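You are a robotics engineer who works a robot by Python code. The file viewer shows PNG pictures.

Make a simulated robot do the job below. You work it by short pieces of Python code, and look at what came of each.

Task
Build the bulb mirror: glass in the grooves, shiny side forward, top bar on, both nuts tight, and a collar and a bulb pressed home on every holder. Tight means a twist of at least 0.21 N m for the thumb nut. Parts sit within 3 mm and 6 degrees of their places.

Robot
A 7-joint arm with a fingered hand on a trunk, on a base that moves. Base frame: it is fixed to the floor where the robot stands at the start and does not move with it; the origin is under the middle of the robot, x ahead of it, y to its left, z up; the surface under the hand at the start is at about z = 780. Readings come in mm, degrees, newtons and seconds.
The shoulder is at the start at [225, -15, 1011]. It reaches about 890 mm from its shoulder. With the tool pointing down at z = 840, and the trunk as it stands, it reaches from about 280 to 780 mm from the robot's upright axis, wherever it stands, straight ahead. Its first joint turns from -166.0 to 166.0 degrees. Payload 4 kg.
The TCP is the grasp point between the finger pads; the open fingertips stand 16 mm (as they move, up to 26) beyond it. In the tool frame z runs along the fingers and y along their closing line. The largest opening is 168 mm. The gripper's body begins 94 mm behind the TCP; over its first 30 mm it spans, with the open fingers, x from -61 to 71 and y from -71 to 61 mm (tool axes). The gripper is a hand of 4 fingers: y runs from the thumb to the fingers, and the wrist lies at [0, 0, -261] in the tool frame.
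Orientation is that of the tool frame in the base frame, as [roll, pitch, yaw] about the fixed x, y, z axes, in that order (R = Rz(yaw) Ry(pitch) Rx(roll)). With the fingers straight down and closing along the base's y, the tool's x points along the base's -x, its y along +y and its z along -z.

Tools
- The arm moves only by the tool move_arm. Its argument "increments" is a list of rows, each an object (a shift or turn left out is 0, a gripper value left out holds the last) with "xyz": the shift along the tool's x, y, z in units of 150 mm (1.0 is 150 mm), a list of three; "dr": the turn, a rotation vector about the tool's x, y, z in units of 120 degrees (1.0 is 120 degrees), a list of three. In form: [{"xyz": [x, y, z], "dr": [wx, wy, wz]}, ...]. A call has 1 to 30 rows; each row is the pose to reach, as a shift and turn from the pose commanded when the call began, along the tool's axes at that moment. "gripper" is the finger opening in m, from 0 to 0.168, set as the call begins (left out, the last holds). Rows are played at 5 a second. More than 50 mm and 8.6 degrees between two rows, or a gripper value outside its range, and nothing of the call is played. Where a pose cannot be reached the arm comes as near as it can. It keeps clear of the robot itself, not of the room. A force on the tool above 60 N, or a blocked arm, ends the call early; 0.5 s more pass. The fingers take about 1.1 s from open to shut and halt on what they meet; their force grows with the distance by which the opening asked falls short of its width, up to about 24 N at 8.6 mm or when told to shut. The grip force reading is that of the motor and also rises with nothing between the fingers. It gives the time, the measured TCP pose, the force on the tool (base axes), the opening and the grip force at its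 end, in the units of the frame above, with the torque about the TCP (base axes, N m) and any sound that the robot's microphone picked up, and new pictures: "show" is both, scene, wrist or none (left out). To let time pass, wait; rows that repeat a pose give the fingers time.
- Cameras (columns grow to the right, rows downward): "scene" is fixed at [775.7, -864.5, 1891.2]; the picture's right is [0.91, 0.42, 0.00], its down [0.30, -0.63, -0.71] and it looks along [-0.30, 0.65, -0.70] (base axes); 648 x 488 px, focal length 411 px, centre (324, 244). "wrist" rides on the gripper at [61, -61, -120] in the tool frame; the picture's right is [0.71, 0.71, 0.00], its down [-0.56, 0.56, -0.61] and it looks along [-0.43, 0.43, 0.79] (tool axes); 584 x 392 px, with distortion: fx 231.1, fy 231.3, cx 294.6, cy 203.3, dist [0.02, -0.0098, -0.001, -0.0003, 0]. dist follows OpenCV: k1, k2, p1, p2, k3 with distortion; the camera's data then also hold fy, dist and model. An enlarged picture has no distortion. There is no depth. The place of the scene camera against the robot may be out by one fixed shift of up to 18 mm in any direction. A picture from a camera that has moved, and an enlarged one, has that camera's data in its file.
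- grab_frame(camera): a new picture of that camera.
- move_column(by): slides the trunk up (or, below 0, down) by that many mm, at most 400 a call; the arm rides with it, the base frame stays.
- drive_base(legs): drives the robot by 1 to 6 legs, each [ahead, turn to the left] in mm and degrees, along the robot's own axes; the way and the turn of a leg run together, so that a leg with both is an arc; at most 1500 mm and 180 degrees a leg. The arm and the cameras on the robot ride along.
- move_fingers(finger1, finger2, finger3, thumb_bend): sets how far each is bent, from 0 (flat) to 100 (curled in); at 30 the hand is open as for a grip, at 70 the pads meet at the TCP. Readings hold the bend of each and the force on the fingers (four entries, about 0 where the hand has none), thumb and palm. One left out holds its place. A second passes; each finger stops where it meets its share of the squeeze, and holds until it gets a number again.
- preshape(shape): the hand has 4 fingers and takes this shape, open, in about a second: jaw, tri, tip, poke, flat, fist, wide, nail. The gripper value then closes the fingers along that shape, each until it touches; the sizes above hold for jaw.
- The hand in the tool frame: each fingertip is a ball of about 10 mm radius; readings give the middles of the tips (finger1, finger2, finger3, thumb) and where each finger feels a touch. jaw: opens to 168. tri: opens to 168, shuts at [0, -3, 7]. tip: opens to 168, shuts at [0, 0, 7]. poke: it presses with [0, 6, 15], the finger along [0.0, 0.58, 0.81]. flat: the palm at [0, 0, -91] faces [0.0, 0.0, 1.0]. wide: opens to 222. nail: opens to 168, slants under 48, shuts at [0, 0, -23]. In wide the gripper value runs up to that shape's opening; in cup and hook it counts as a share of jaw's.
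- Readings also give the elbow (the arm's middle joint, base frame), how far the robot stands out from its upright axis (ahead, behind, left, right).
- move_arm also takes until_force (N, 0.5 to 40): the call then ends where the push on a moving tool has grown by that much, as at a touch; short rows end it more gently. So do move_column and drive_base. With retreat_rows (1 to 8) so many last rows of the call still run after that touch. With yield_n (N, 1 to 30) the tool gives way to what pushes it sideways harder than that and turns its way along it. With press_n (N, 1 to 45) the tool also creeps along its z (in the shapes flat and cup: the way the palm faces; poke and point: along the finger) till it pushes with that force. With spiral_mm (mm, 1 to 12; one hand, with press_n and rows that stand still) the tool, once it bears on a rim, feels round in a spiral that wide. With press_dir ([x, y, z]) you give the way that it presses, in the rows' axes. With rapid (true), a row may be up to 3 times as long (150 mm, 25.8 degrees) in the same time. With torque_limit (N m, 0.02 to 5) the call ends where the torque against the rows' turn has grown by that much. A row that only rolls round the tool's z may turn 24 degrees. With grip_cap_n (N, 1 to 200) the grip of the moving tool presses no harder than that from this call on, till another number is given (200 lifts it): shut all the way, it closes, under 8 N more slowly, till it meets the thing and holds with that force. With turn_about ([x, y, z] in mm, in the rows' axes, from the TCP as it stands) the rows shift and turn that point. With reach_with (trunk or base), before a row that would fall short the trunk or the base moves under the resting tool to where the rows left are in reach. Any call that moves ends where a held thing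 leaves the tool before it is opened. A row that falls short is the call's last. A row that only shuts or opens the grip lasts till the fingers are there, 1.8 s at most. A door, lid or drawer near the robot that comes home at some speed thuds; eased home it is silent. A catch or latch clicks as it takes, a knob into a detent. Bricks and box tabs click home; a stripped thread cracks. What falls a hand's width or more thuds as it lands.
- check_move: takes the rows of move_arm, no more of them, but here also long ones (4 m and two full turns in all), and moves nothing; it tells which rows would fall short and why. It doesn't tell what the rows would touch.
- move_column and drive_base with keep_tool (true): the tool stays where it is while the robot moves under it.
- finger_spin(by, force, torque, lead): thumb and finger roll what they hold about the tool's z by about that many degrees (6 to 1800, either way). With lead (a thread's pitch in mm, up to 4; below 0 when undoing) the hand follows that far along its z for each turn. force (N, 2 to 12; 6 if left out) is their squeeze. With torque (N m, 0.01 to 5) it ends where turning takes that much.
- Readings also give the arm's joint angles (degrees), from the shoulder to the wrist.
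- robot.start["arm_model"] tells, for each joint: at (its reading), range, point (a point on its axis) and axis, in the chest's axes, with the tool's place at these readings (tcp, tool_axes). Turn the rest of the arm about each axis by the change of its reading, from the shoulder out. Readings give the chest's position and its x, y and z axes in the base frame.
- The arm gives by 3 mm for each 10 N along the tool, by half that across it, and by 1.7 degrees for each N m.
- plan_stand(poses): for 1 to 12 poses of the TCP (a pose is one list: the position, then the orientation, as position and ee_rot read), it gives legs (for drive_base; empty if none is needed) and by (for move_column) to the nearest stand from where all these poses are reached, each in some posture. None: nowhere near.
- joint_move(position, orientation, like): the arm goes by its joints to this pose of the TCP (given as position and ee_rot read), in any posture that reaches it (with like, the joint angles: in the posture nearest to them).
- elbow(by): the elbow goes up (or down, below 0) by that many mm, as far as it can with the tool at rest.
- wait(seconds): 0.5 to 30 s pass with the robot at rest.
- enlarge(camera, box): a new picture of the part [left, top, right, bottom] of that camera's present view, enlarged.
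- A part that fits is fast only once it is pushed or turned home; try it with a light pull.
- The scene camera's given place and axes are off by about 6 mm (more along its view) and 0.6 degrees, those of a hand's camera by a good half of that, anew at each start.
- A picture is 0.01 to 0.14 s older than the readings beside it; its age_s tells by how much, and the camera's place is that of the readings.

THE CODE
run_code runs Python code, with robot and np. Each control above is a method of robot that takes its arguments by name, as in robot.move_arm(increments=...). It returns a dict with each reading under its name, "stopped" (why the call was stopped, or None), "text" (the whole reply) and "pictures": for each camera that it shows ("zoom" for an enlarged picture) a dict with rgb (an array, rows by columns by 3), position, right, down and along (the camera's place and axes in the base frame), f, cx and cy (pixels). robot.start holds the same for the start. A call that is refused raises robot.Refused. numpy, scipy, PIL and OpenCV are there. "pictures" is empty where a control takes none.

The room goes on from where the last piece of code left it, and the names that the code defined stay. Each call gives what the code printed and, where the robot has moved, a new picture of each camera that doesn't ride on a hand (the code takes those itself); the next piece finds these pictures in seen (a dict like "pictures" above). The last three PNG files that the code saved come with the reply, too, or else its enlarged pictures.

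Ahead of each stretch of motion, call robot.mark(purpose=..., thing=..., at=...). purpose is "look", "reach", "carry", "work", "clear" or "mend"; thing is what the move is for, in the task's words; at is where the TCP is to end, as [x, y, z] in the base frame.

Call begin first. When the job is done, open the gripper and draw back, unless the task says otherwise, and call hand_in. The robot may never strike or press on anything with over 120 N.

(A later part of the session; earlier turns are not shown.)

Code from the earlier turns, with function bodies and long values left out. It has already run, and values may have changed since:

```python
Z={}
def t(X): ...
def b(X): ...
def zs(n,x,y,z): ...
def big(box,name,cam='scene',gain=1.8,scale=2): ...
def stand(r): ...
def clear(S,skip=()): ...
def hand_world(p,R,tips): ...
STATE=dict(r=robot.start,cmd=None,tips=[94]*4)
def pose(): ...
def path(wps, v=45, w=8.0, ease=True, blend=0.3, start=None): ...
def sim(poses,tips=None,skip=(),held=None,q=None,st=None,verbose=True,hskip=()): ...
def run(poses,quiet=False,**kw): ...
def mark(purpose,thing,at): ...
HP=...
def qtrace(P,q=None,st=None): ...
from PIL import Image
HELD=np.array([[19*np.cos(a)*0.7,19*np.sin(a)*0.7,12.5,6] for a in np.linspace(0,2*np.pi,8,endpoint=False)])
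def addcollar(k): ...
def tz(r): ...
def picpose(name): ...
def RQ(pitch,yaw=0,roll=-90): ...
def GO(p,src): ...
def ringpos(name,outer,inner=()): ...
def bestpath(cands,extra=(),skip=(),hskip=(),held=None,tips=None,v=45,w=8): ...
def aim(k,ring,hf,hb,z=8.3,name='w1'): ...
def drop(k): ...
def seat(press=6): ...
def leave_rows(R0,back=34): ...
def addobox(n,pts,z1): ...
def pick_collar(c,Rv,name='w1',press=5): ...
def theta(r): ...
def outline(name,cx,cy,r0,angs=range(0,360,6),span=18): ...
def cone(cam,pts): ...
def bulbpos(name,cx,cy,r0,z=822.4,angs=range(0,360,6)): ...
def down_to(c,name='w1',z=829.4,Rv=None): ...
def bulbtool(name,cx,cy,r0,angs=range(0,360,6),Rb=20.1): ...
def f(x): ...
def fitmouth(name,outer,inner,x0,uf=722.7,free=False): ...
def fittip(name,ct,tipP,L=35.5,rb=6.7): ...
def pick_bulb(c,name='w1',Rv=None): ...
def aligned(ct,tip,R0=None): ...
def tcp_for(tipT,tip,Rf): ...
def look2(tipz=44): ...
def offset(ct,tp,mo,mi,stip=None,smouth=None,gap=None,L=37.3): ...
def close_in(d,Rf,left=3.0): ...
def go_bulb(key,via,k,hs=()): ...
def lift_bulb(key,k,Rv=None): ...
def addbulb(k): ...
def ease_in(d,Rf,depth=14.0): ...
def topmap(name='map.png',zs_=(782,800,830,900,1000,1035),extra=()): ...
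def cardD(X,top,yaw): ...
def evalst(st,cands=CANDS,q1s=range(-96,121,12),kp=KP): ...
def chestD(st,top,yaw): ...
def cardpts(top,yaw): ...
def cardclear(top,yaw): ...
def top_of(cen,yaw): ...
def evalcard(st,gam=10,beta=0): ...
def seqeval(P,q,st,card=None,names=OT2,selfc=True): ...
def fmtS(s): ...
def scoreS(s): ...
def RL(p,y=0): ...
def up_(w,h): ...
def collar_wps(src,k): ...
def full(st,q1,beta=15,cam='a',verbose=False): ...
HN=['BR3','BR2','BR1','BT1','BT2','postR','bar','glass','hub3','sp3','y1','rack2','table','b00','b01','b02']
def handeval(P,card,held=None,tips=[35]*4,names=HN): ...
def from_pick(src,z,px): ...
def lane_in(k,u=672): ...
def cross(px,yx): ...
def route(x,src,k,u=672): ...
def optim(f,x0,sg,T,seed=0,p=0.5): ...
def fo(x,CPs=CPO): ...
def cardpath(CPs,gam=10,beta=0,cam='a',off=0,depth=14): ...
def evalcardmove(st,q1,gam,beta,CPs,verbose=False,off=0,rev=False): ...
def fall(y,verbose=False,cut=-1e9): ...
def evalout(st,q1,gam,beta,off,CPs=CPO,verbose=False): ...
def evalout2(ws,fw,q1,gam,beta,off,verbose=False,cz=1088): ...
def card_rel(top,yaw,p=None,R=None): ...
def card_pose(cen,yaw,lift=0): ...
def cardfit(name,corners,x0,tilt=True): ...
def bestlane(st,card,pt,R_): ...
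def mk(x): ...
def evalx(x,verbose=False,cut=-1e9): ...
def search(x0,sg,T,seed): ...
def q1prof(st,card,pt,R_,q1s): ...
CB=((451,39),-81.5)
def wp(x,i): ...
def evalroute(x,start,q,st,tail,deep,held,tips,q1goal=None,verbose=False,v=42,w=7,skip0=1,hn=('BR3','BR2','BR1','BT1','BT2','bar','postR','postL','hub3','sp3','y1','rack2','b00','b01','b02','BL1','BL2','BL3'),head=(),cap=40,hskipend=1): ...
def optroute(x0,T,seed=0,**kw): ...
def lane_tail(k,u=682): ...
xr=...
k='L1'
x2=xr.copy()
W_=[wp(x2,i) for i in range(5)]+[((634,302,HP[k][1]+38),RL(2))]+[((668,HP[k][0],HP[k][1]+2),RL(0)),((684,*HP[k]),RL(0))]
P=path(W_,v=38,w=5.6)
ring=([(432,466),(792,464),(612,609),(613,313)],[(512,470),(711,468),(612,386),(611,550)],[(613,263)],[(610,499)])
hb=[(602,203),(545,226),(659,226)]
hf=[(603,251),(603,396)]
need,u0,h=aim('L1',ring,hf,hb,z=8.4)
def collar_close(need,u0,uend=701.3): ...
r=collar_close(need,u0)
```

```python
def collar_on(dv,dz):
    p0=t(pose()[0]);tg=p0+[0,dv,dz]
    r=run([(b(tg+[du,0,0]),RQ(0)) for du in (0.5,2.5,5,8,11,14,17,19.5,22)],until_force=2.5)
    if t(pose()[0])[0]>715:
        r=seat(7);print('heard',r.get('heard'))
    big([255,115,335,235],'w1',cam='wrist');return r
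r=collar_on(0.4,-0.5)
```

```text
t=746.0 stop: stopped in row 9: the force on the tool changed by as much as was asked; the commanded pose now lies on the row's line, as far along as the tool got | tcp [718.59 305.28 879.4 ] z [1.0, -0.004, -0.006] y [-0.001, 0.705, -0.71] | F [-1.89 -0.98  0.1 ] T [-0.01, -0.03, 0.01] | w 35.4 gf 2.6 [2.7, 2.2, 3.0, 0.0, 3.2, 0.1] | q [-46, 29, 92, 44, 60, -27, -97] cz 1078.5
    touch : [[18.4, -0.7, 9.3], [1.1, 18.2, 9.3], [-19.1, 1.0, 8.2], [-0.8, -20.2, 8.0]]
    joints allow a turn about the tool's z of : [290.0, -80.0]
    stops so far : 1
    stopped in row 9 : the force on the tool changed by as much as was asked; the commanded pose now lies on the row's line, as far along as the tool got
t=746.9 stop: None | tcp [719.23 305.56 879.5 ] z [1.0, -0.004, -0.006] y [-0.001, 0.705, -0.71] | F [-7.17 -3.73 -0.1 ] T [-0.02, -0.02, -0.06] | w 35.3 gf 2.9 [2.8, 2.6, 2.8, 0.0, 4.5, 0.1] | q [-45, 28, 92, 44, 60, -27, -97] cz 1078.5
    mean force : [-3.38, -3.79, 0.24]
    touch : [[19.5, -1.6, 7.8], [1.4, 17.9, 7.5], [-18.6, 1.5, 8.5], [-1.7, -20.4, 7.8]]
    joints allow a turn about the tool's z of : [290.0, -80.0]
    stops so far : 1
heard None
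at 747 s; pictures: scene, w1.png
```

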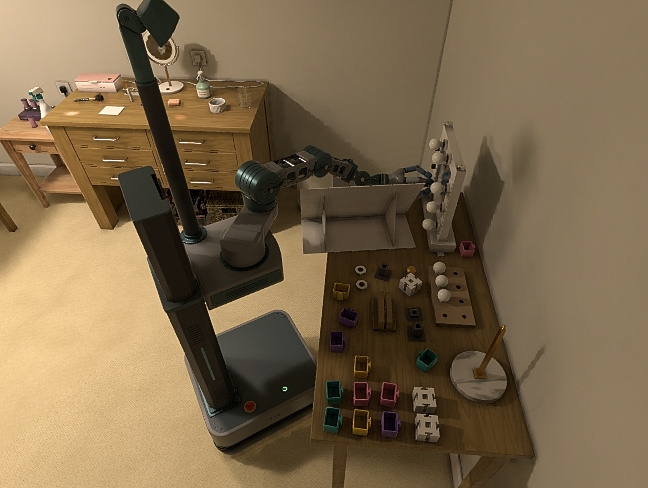

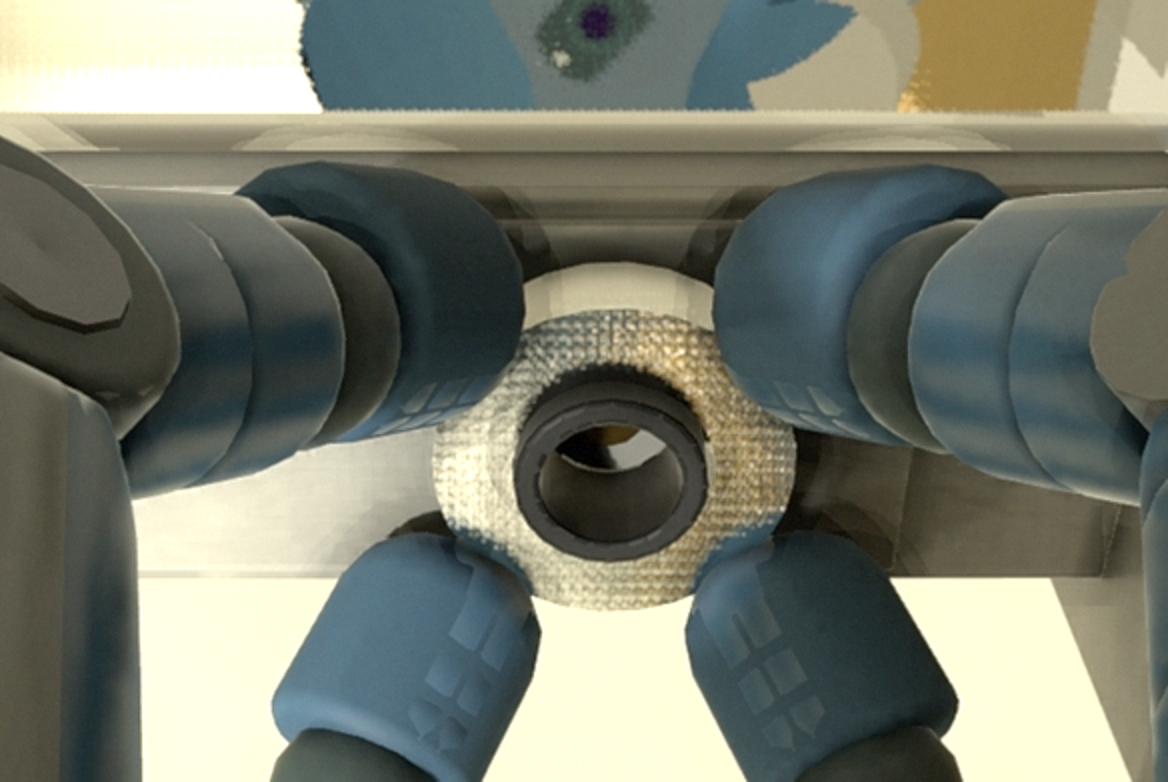

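```python
addcollar('L1');STATE['tips']=[34]*4
for nm,cc_ in (('c2',(457.8,-101.6)),('c3',(462.6,-167.5))):
    print(nm,[(y,clear(hand_world(b(np.r_[cc_,798]),RQ(90,y),[34]*4),(nm,'table'))[0][:2]) for y in (-20,-10,0,10,20)])
def back_route(k,dest,xr_=None):
    p0=t(pose()[0]);hv,hz=HP[k];xr_=xr if xr_ is None else xr_
    w=[]
    if hz<1000: w+=[((636,hv-2,hz+40),RL(2)),((622,266,1050),RL(4))]
    else: w+=[((626,255,1066),RL(4))]
    return w+[wp(xr_,3),wp(xr_,2)]+dest
p0=t(pose()[0]);lv=leave_rows(RQ(0))[:3];c2=np.array([457.8,-101.6])
W_=[((680,p0[1],p0[2]+1),RL(0))]+back_route('L1',[((585,-85,975),RL(58)),((470,-100,885),RL(86)),((*c2,856),RL(90)),((*c2,836),RL(90))])
P=path(W_,start=lv[-1]);s=seqeval(lv+P+[(b(np.r_[c2,798]),RL(90))],STATE['r']['joint angles'],stand(STATE['r']),CB);print(len(P),fmtS(s));print(handeval(P,CB,None,tips=[34]*4,names=HN+['ball','kL1','hL2','hL3'])[:4])
```

```text
c2 [(-20, (5.3, 'c3')), (-10, (10.2, 'c3')), (0, (15.3, 'sp3b')), (10, (10.7, 'sp3b')), (20, (3.2, 'sp3'))]
c3 [(-20, (-8.0, 'y1')), (-10, (-8.0, 'y1')), (0, (-8.0, 'y1')), (10, (-7.1, 'y1')), (20, (0.4, 'y1'))]
22 e0.000 m19(J5) j6 50 j1 -69 oth 44 card 27@25 self 164 step 11 q [-32, 80, 27, 125, 0, 28, -150]
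[(24, 'kL1', 0), (29, 'sp3', 21), (30, 'card', 0), (40, 'table', 21)]
at 747 s; pictures: none, as the robot has not moved
```

```python
qn=np.array(STATE['r']['joint angles']);stw=stand(STATE['r']);ql=qtrace(lv)[0][-1]
KW=dict(start=lv[-1],q=ql,st=stw,head=[((680,p0[1],p0[2]+1),RL(0)),((636,302,920),RL(2))],tail=[((*c2,860),RL(90)),((*c2,836),RL(90))],deep=[((*c2,798),RL(90))],held=None,tips=[34]*4,q1goal=-45,skip0=1,w=8,v=45,hskipend=2,cap=32)
xq=optroute([[622,266,1050,10,0],[610,100,1125,40,0],[610,-30,1100,60,0],[520,-100,940,80,0]],45,1,**KW)
```

```text
it 361 f 24.8
rows 19 e 0.0001 arm-card 47 15 oth 57 m 17 hand [(28, 'card', 8), (52, 'postL', 0)] self 149
[[573, 240, 1035, 22, -22], [580, 96, 1104, 40, -2], [550, -34, 1100, 55, 0], [529, -94, 939, 86, 0]]
[[-56, 37, 85, 57, 64, -29, -90], [-68, 45, 58, 76, 65, -6, -93], [-71, 57, 29, 92, 52, 11, -108], [-61, 79, 1, 107, 13, 26, -129], [-48, 90, -1, 107, -6, 45, -139], [-39, 84, 17, 103, -2, 54, -146], [-43, 91, 25, 117, 0, 38, -151]] [-42, 91, 31, 117, 0, 32, -151]
at 747 s; pictures: none, as the robot has not moved
```

```python
xq=np.array([[596,250,1044,19,-10],[582,96,1113,41,0],[552,-36,1103,57,0],[520,-96,940,85,0]],float).ravel();evalroute(xq,verbose=True,**KW)
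P=path(KW['head']+[wp(xq,i) for i in range(4)]+KW['tail'],start=lv[-1]);s=sim(lv+P,hskip=('kL1','hL1','postL','glass'))
if s['arm'][0]>20 and s['hand'][0]>15:
    mark('clear','collar',np.r_[680,p0[1],p0[2]])
    r=run(lv+P[:2],gripper=0.048,quiet=True);print(r['stopped'],r.get('heard'))
    mark('reach','collar',np.r_[c2,798])
    r=run(P[2:]+[P[-1]])
    big([220,90,380,250],'w1',cam='wrist');print(t(picpose('w1')[0]))
```

```text
rows 19 e 0.0001 arm-card 37 15 oth 57 m 20 hand [(34, 'card', 8), (52, 'postL', 0)] self 150
[[596, 250, 1044, 19, -10], [582, 96, 1113, 41, 0], [552, -36, 1103, 57, 0], [520, -96, 940, 85, 0]]
[[-56, 37, 85, 57, 64, -29, -90], [-68, 48, 52, 84, 59, -12, -95], [-68, 60, 20, 102, 39, 6, -113], [-55, 75, -2, 108, 11, 30, -131], [-42, 84, -3, 109, -6, 48, -139], [-35, 81, 13, 109, -2, 52, -146], [-38, 86, 23, 120, 0, 36, -151]] [-37, 86, 29, 121, 0, 30, -151]
sim rows 24 err 0.0002 margin 20 arm (33.8, 'card', 7, 0) hand (17.9, 'fbase', 4, 0) held  q [-38, 86, 23, 120, 0, 36, -151]
None None
t=752.8 stop: None | tcp [ 454.6  -104.05  837.8 ] z [-0.001, 0.001, -1.0] y [-0.706, 0.708, 0.002] | F [-0.43  0.28 -1.  ] T [0.0, 0.0, 0.01] | w 48.9 gf 0.0 [0.0, 0.1, 0.2, 0.0, 0.0, 0.1] | q [-38, 86, 23, 121, 0, 37, -151] cz 1078.6
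    joints allow a turn about the tool's z of : [320.0, -20.0]
    stops so far : 1
[ 456.29 -104.27  837.28]
at 753 s; pictures: scene, w1.png
```

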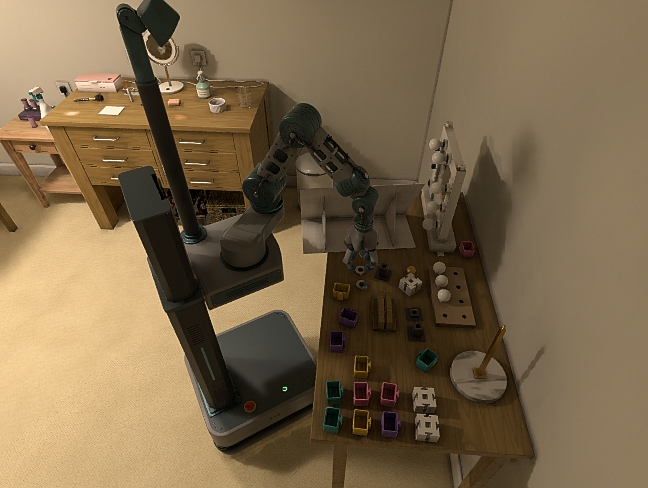

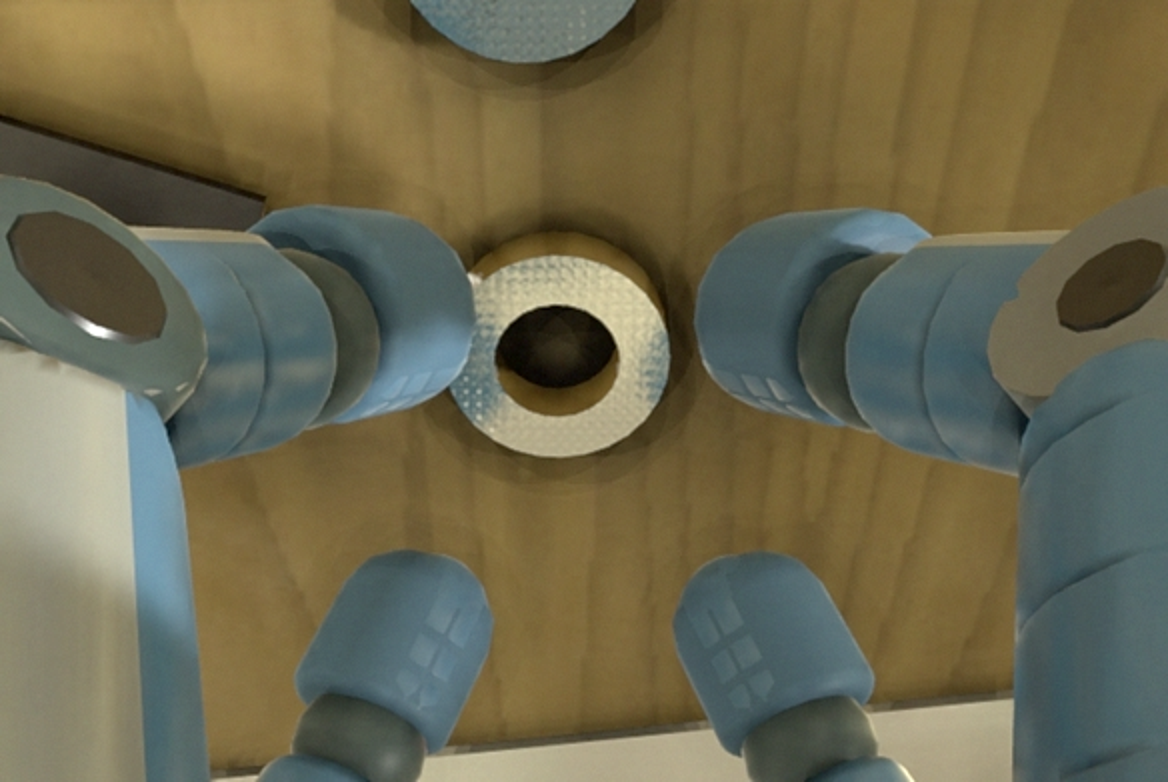

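```python
c,res=ringpos('w1',[(557,255),(557,457),(669,353),(477,425),(637,425),(482,282),(636,283)],[(495,360),(618,360),(557,305),(557,415)]);print(c,res)
big([200,0,520,130],'wy',cam='wrist',gain=1.6)
print(clear(hand_world(b(np.r_[c,798]),RQ(90),[34]*4),('c2','table'))[:3])
r,ok=pick_collar(c,RQ(90));print(ok)
if ok:
    mark('carry','collar',np.r_[722,HP['L2']])
    p0=t(pose()[0]);r=run([(b(p0+[0,0,dz]),RQ(90)) for dz in (3,9,16)]);print(theta(r),tz(r))
    big([255,115,335,235],'w1',cam='wrist')
```

```text
[ 459.79 -102.55] [-0.2 -0.1 -0.2 -0.4 -0.4 -0.4 -0.  -0.4 -0.5 -0.5 -0.5]
[(13.8, 'sp3b', 37), (16.3, 'c3', 36), (20.2, 'sp3', 34)]
t=754.5 stop: None | tcp [ 459.6  -101.18  802.3 ] z [-0.001, 0.001, -1.0] y [-0.706, 0.708, 0.002] | F [-0.37  0.15  0.  ] T [0.03, 0.01, -0.01] | w 48.9 gf 0.1 [0.1, 0.0, 0.0, 0.0, 0.1, 0.1] | q [-37, 85, 29, 120, 0, 31, -150] cz 1078.6
    joints allow a turn about the tool's z of : [320.0, -20.0]
    stops so far : 1
t=755.6 stop: None | tcp [ 459.69 -101.76  797.2 ] z [0.0, -0.0, -1.0] y [-0.706, 0.708, -0.0] | F [-0.97  0.81  6.5 ] T [0.02, 0.09, -0.01] | w 49.1 gf 0.1 [3.0, 1.6, 2.0, 0.0, 0.0, 0.1] | q [-37, 85, 30, 120, 0, 30, -150] cz 1078.7
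    mean force : [-0.12, -0.23, 0.9]
    touch : [[35.3, -0.4, 17.9], [-0.1, 34.6, 18.0], [-34.5, -0.3, 18.0], None]
    joints allow a turn about the tool's z of : [320.0, -20.0]
    stops so far : 1
t=757.6 stop: None | tcp [ 459.88 -101.83  797.5 ] z [0.0, -0.0, -1.0] y [-0.706, 0.708, -0.0] | F [-1.2 -0.6  4.6] T [0.06, 0.02, -0.02] | w 33.8 gf 3.3 [4.7, 3.2, 4.3, 0.1, 1.9, 0.0] | q [-37, 85, 30, 120, 0, 30, -150] cz 1078.6
    mean force : [-0.57, -0.05, 4.82]
    touch : [[22.0, -0.5, 12.8], [0.2, 19.9, 12.3], [-22.5, 0.2, 12.9], [0.5, -18.6, 7.8]]
    joints allow a turn about the tool's z of : [320.0, -20.0]
    stops so far : 1
    fingertips [[26.4, 0.2, 7.6], [0.5, 26.1, 6.3], [-26.4, 0.4, 6.7], [-0.3, -27.4, 6.0]]
True
t=758.6 stop: None | tcp [ 461.01 -101.42  811.4 ] z [0.0, -0.0, -1.0] y [-0.706, 0.708, -0.0] | F [-0.19  0.07 -0.5 ] T [-0.02, 0.01, -0.04] | w 33.7 gf 2.8 [2.6, 2.3, 2.6, 0.0, 1.9, 0.0] | q [-36, 85, 27, 120, 0, 32, -150] cz 1078.6
    touch : [[18.8, -0.2, 7.7], [0.0, 18.0, 8.6], [-18.0, 0.0, 8.3], [-0.9, -19.4, 7.7]]
    joints allow a turn about the tool's z of : [320.0, -20.0]
    stops so far : 1
10.1 8.08
at 759 s; pictures: scene, wy.png, w1.png
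```

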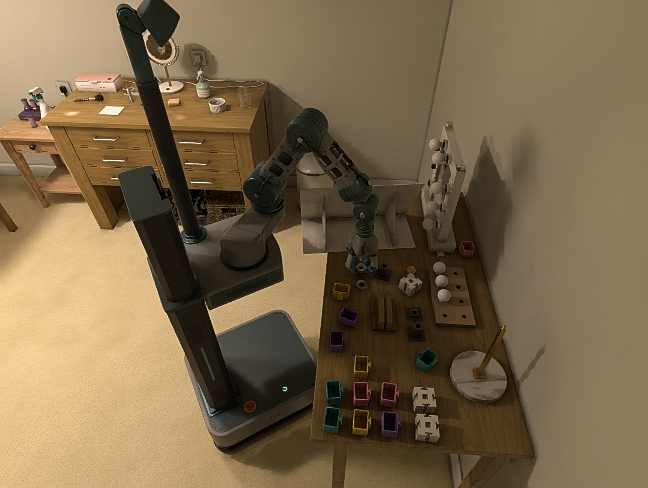

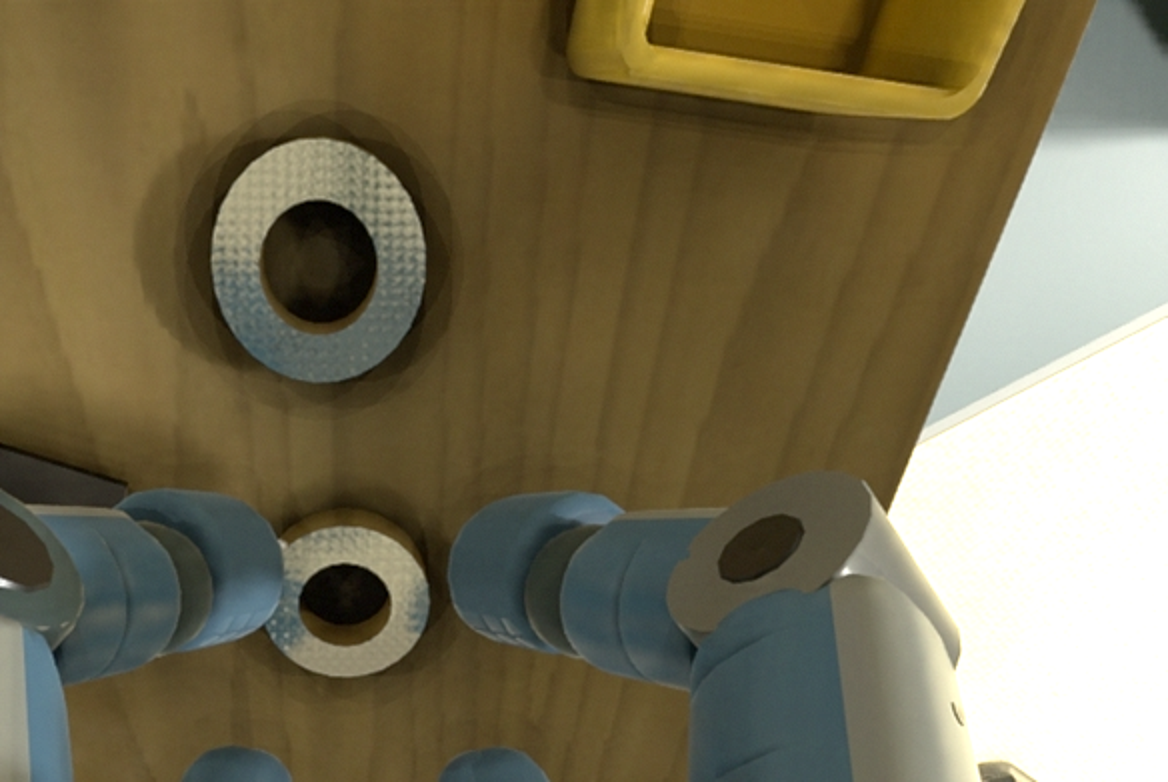

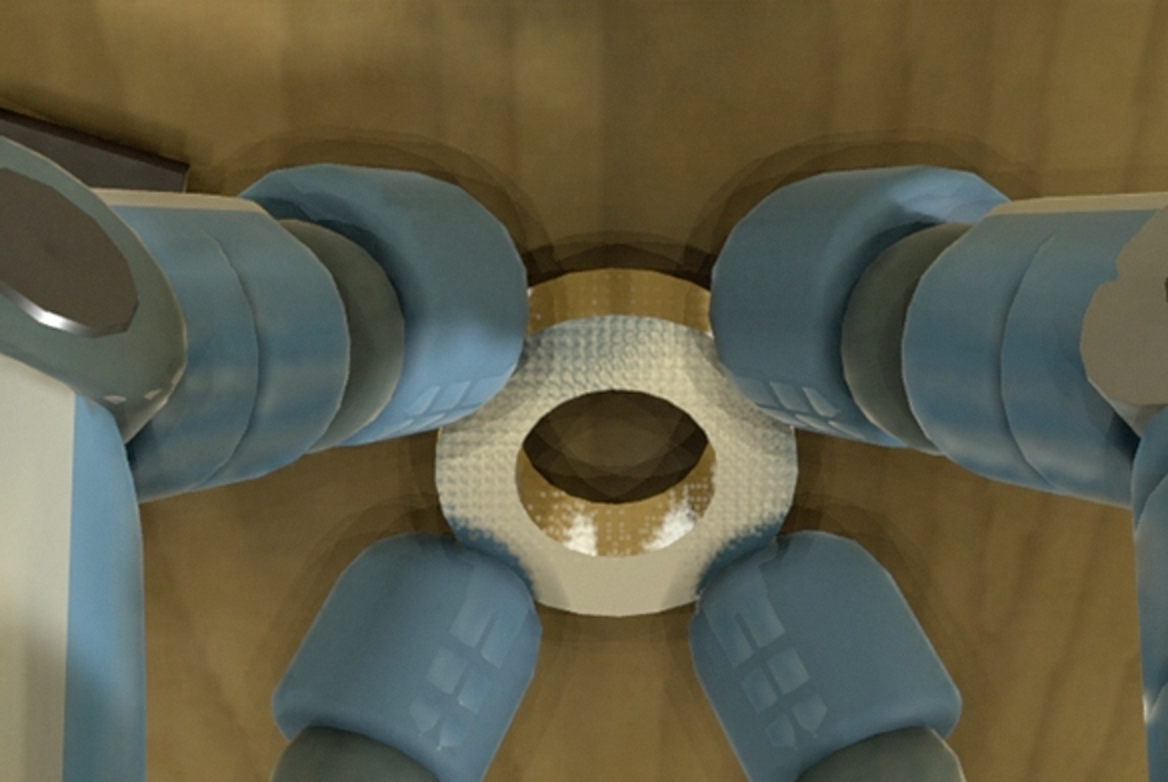

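```python
drop('c2');k='L2';hv,hz=HP[k];hv-=0.8;hz+=1.5
W_=[((472,-98,866),RL(88)),((596,-75,972),RL(55)),wp(xr,2),wp(xr,3),((622,262,1052),RL(4)),((640,hv-2,hz+22),RL(1)),((668,hv,hz+1),RL(0)),((684,hv,hz),RL(0))]
P=path(W_,v=38,w=5.6);D=[(b(np.array([720,hv,hz])),RL(0))]
s=seqeval(P+D,STATE['r']['joint angles'],stand(STATE['r']),CB);h_=handeval(P[1:],CB,HELD,tips=[27]*4,names=HN+['kL1','hL3','hL2']);print(len(P),fmtS(s),h_[:3])
if s['card']>22 and h_[0][0]>12 and s['e']<0.002:
    r=run(P+[P[-1]]);print(theta(r),tz(r))
    big([255,115,335,235],'w1',cam='wrist');print(t(picpose('w1')[0]))
```

```text
25 e0.000 m21(J5) j6 51 j1 -70 oth 124 card 39@0 self 157 step 8 q [-52, 37, 76, 58, 57, -28, -100] [(20, 'hL2', 23), (31, 'sp3', 0), (37, 'card', 9)]
t=764.1 stop: None | tcp [679.64 305.46 959.1 ] z [1.0, 0.003, 0.002] y [-0.0, 0.703, -0.711] | F [-0.72 -0.47 -0.2 ] T [-0.02, -0.02, 0.0] | w 33.8 gf 3.0 [2.2, 2.1, 2.1, 0.0, 1.9, 0.0] | q [-59, 42, 74, 63, 60, -29, -95] cz 1083.5
    touch : [[19.2, -0.1, 8.7], [-0.2, 18.0, 8.8], [-17.6, -0.7, 9.1], [-0.3, -19.0, 9.3]]
    joints allow a turn about the tool's z of : [290.0, -90.0]
    stops so far : 1
16.0 8.98
[681.07 305.72 959.41]
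at 764 s; pictures: scene, w1.png
```

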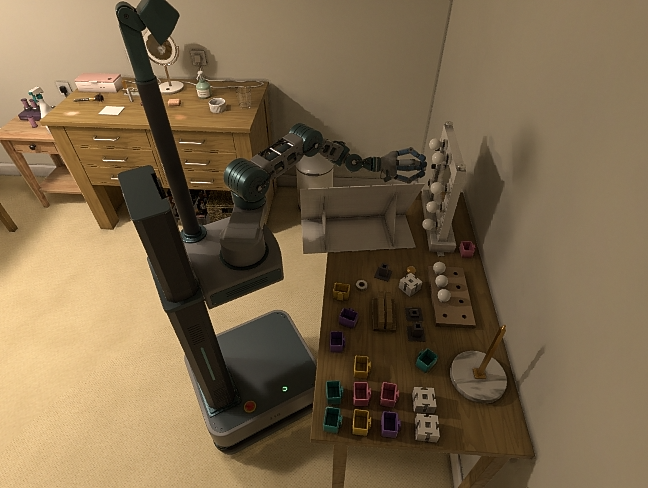

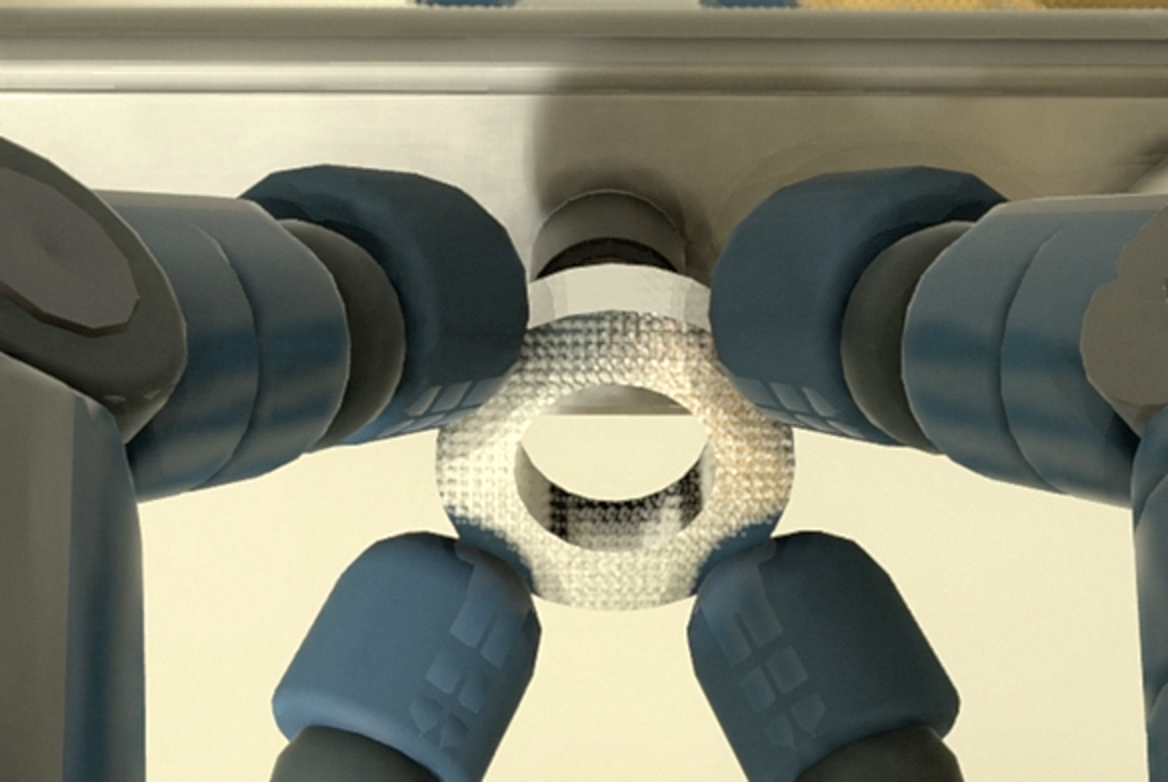

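```python
ring=([(436,466),(795,464),(615,610),(616,310)],[(515,470),(714,468),(615,384),(614,550)],[(616,264)],[(613,501)])
hb=[(609,189),(552,212),(666,212)];hf=[(609,237),(555,256),(663,255)]
need,u0,h=aim('L2',ring,hf,hb,z=8.6)
r=collar_close(need,u0)
```

```text
collar [ 1.11 -0.66  8.6 ] 0.976 2.3 holder [303.68 959.43] 0.6 tcp [681.07 305.72 959.41] need [-0.92  0.3 ]
t=765.6 stop: None | tcp [702.59 303.95 958.8 ] z [1.0, 0.003, 0.0] y [-0.002, 0.708, -0.706] | F [ 0.6  -0.67 -0.3 ] T [-0.01, 0.0, -0.01] | w 33.8 gf 3.1 [2.2, 2.2, 2.1, 0.0, 1.8, 0.0] | q [-55, 39, 76, 60, 58, -28, -98] cz 1083.5
    touch : [[18.6, -0.4, 9.2], [0.0, 18.0, 8.5], [-17.5, -0.4, 8.3], [-1.7, -18.8, 9.1]]
    joints allow a turn about the tool's z of : [290.0, -80.0]
    stops so far : 1
[701.26 303.76 959.2 ]
at 766 s; pictures: scene, w1.png, c.png
```

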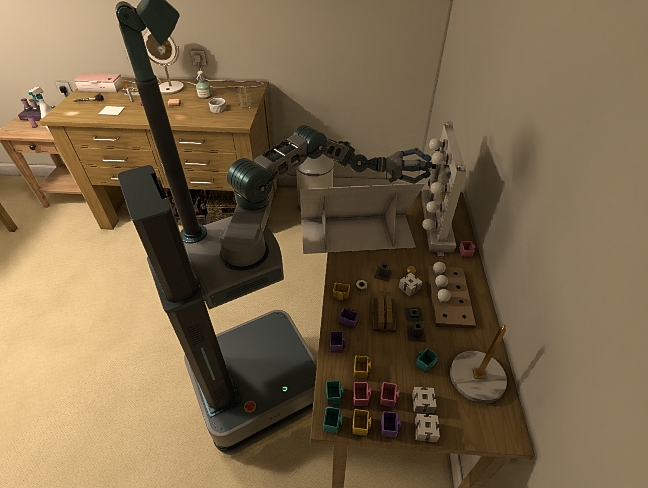

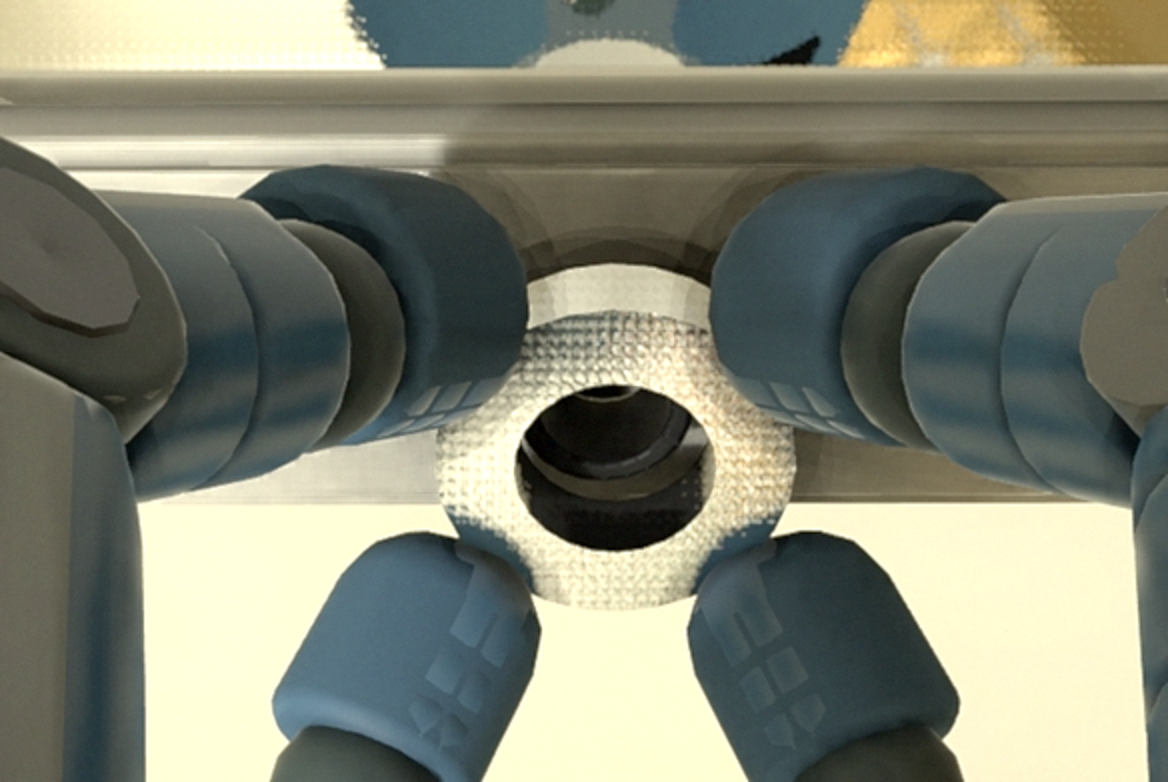

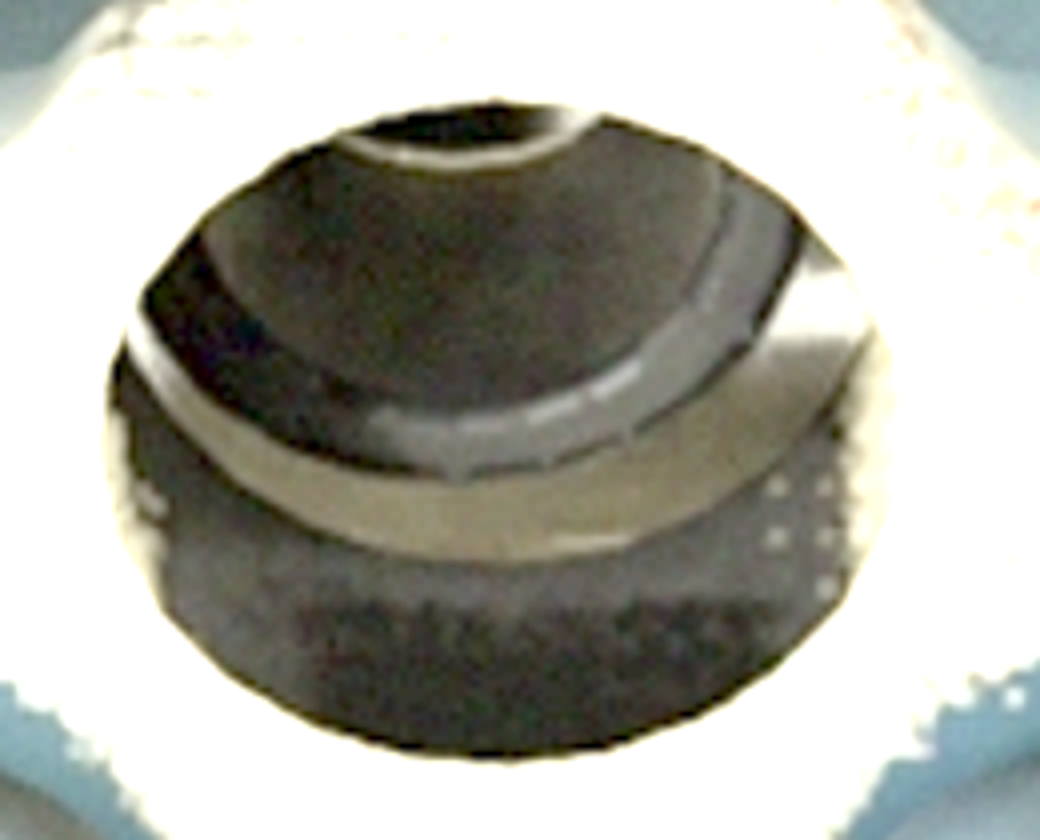

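```python
r=collar_on(-0.1,1.1)
```

```text
t=767.9 stop: stopped in row 9: the force on the tool changed by as much as was asked; the commanded pose now lies on the row's line, as far along as the tool got | tcp [718.35 304.41 958.1 ] z [1.0, 0.003, 0.0] y [-0.002, 0.708, -0.706] | F [-1.73  0.25 -0.3 ] T [0.01, -0.0, -0.01] | w 34.0 gf 2.8 [2.6, 2.7, 2.6, 0.0, 2.2, 0.0] | q [-52, 37, 77, 57, 57, -28, -100] cz 1083.5
    touch : [[18.6, -0.1, 8.0], [0.0, 18.4, 7.4], [-18.0, -0.2, 8.4], [-0.2, -18.9, 8.4]]
    joints allow a turn about the tool's z of : [290.0, -80.0]
    stops so far : 1
    stopped in row 9 : the force on the tool changed by as much as was asked; the commanded pose now lies on the row's line, as far along as the tool got
t=768.8 stop: None | tcp [718.56 303.03 960.9 ] z [1.0, 0.002, 0.001] y [-0.001, 0.708, -0.706] | F [-4.6  -0.23 -0.8 ] T [0.04, 0.01, 0.01] | w 34.5 gf 3.3 [3.0, 2.8, 2.7, 0.1, 2.8, 0.1] | q [-52, 37, 76, 57, 56, -28, -100] cz 1083.5
    mean force : [-3.19, -1.85, -0.1]
    touch : [[18.8, -0.1, 9.6], [0.1, 17.8, 8.3], [-18.0, 0.1, 7.7], [-0.3, -19.3, 7.9]]
    joints allow a turn about the tool's z of : [290.0, -80.0]
    stops so far : 1
heard None
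at 769 s; pictures: scene, w1.png
```

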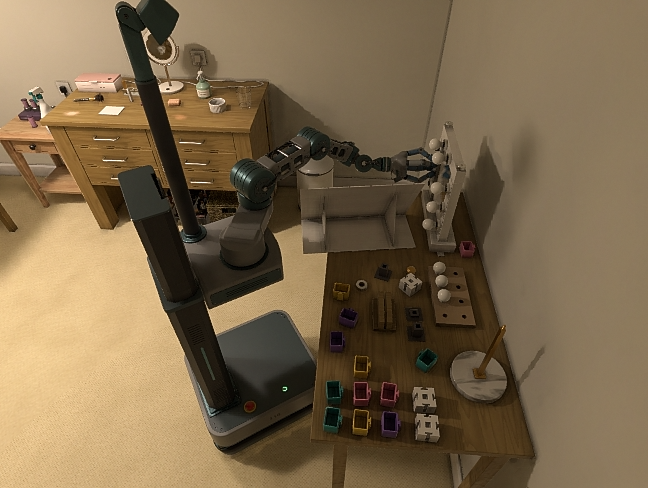

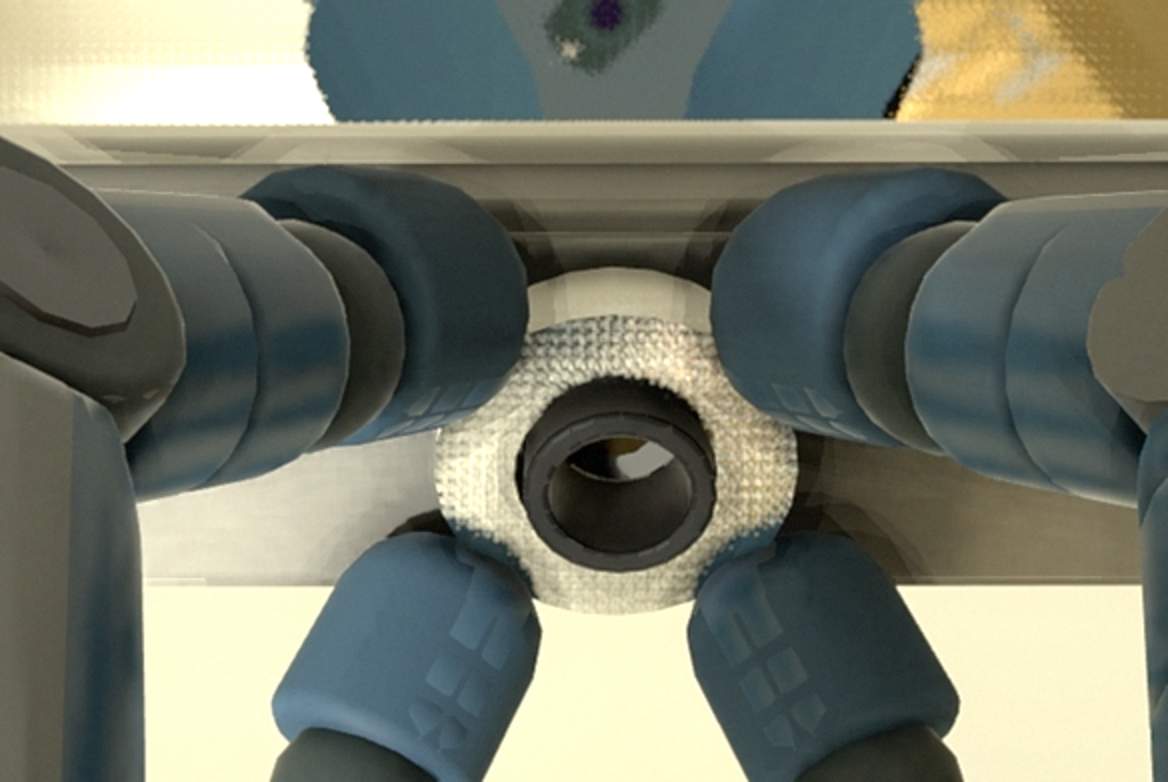

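```python
addcollar('L2');STATE['tips']=[34]*4
print('bottom',zs('wy',572,76,781))
for z_ in (810,815,820,825): print(z_,zs('wy',630,82,z_),zs('wy',965,118,z_),zs('wy',626,0,z_))
c3,res=ringpos('wy',[(320,137),(320,383),(212,260),(426,260)],[(260,265),(377,265),(320,200),(320,334)]);print(c3,res)
big((322,268,392,318),'s5',gain=1.9)
```

```text
bottom [ 421.81 -195.56  781.  ]
810 [ 419.6  -194.59  810.  ] [ 371.33 -190.38  810.  ] [ 421.86 -203.17  810.  ]
815 [ 420.9  -194.57  815.  ] [ 374.23 -190.5   815.  ] [ 423.08 -202.86  815.  ]
820 [ 422.2  -194.54  820.  ] [ 377.14 -190.61  820.  ] [ 424.3  -202.54  820.  ]
825 [ 423.5  -194.52  825.  ] [ 380.04 -190.72  825.  ] [ 425.53 -202.23  825.  ]
[ 464.04 -168.87] [ 0.  -0.1 -0.2 -0.1 -0.4 -0.5 -0.4 -0.4]
at 769 s; pictures: s5.png
```

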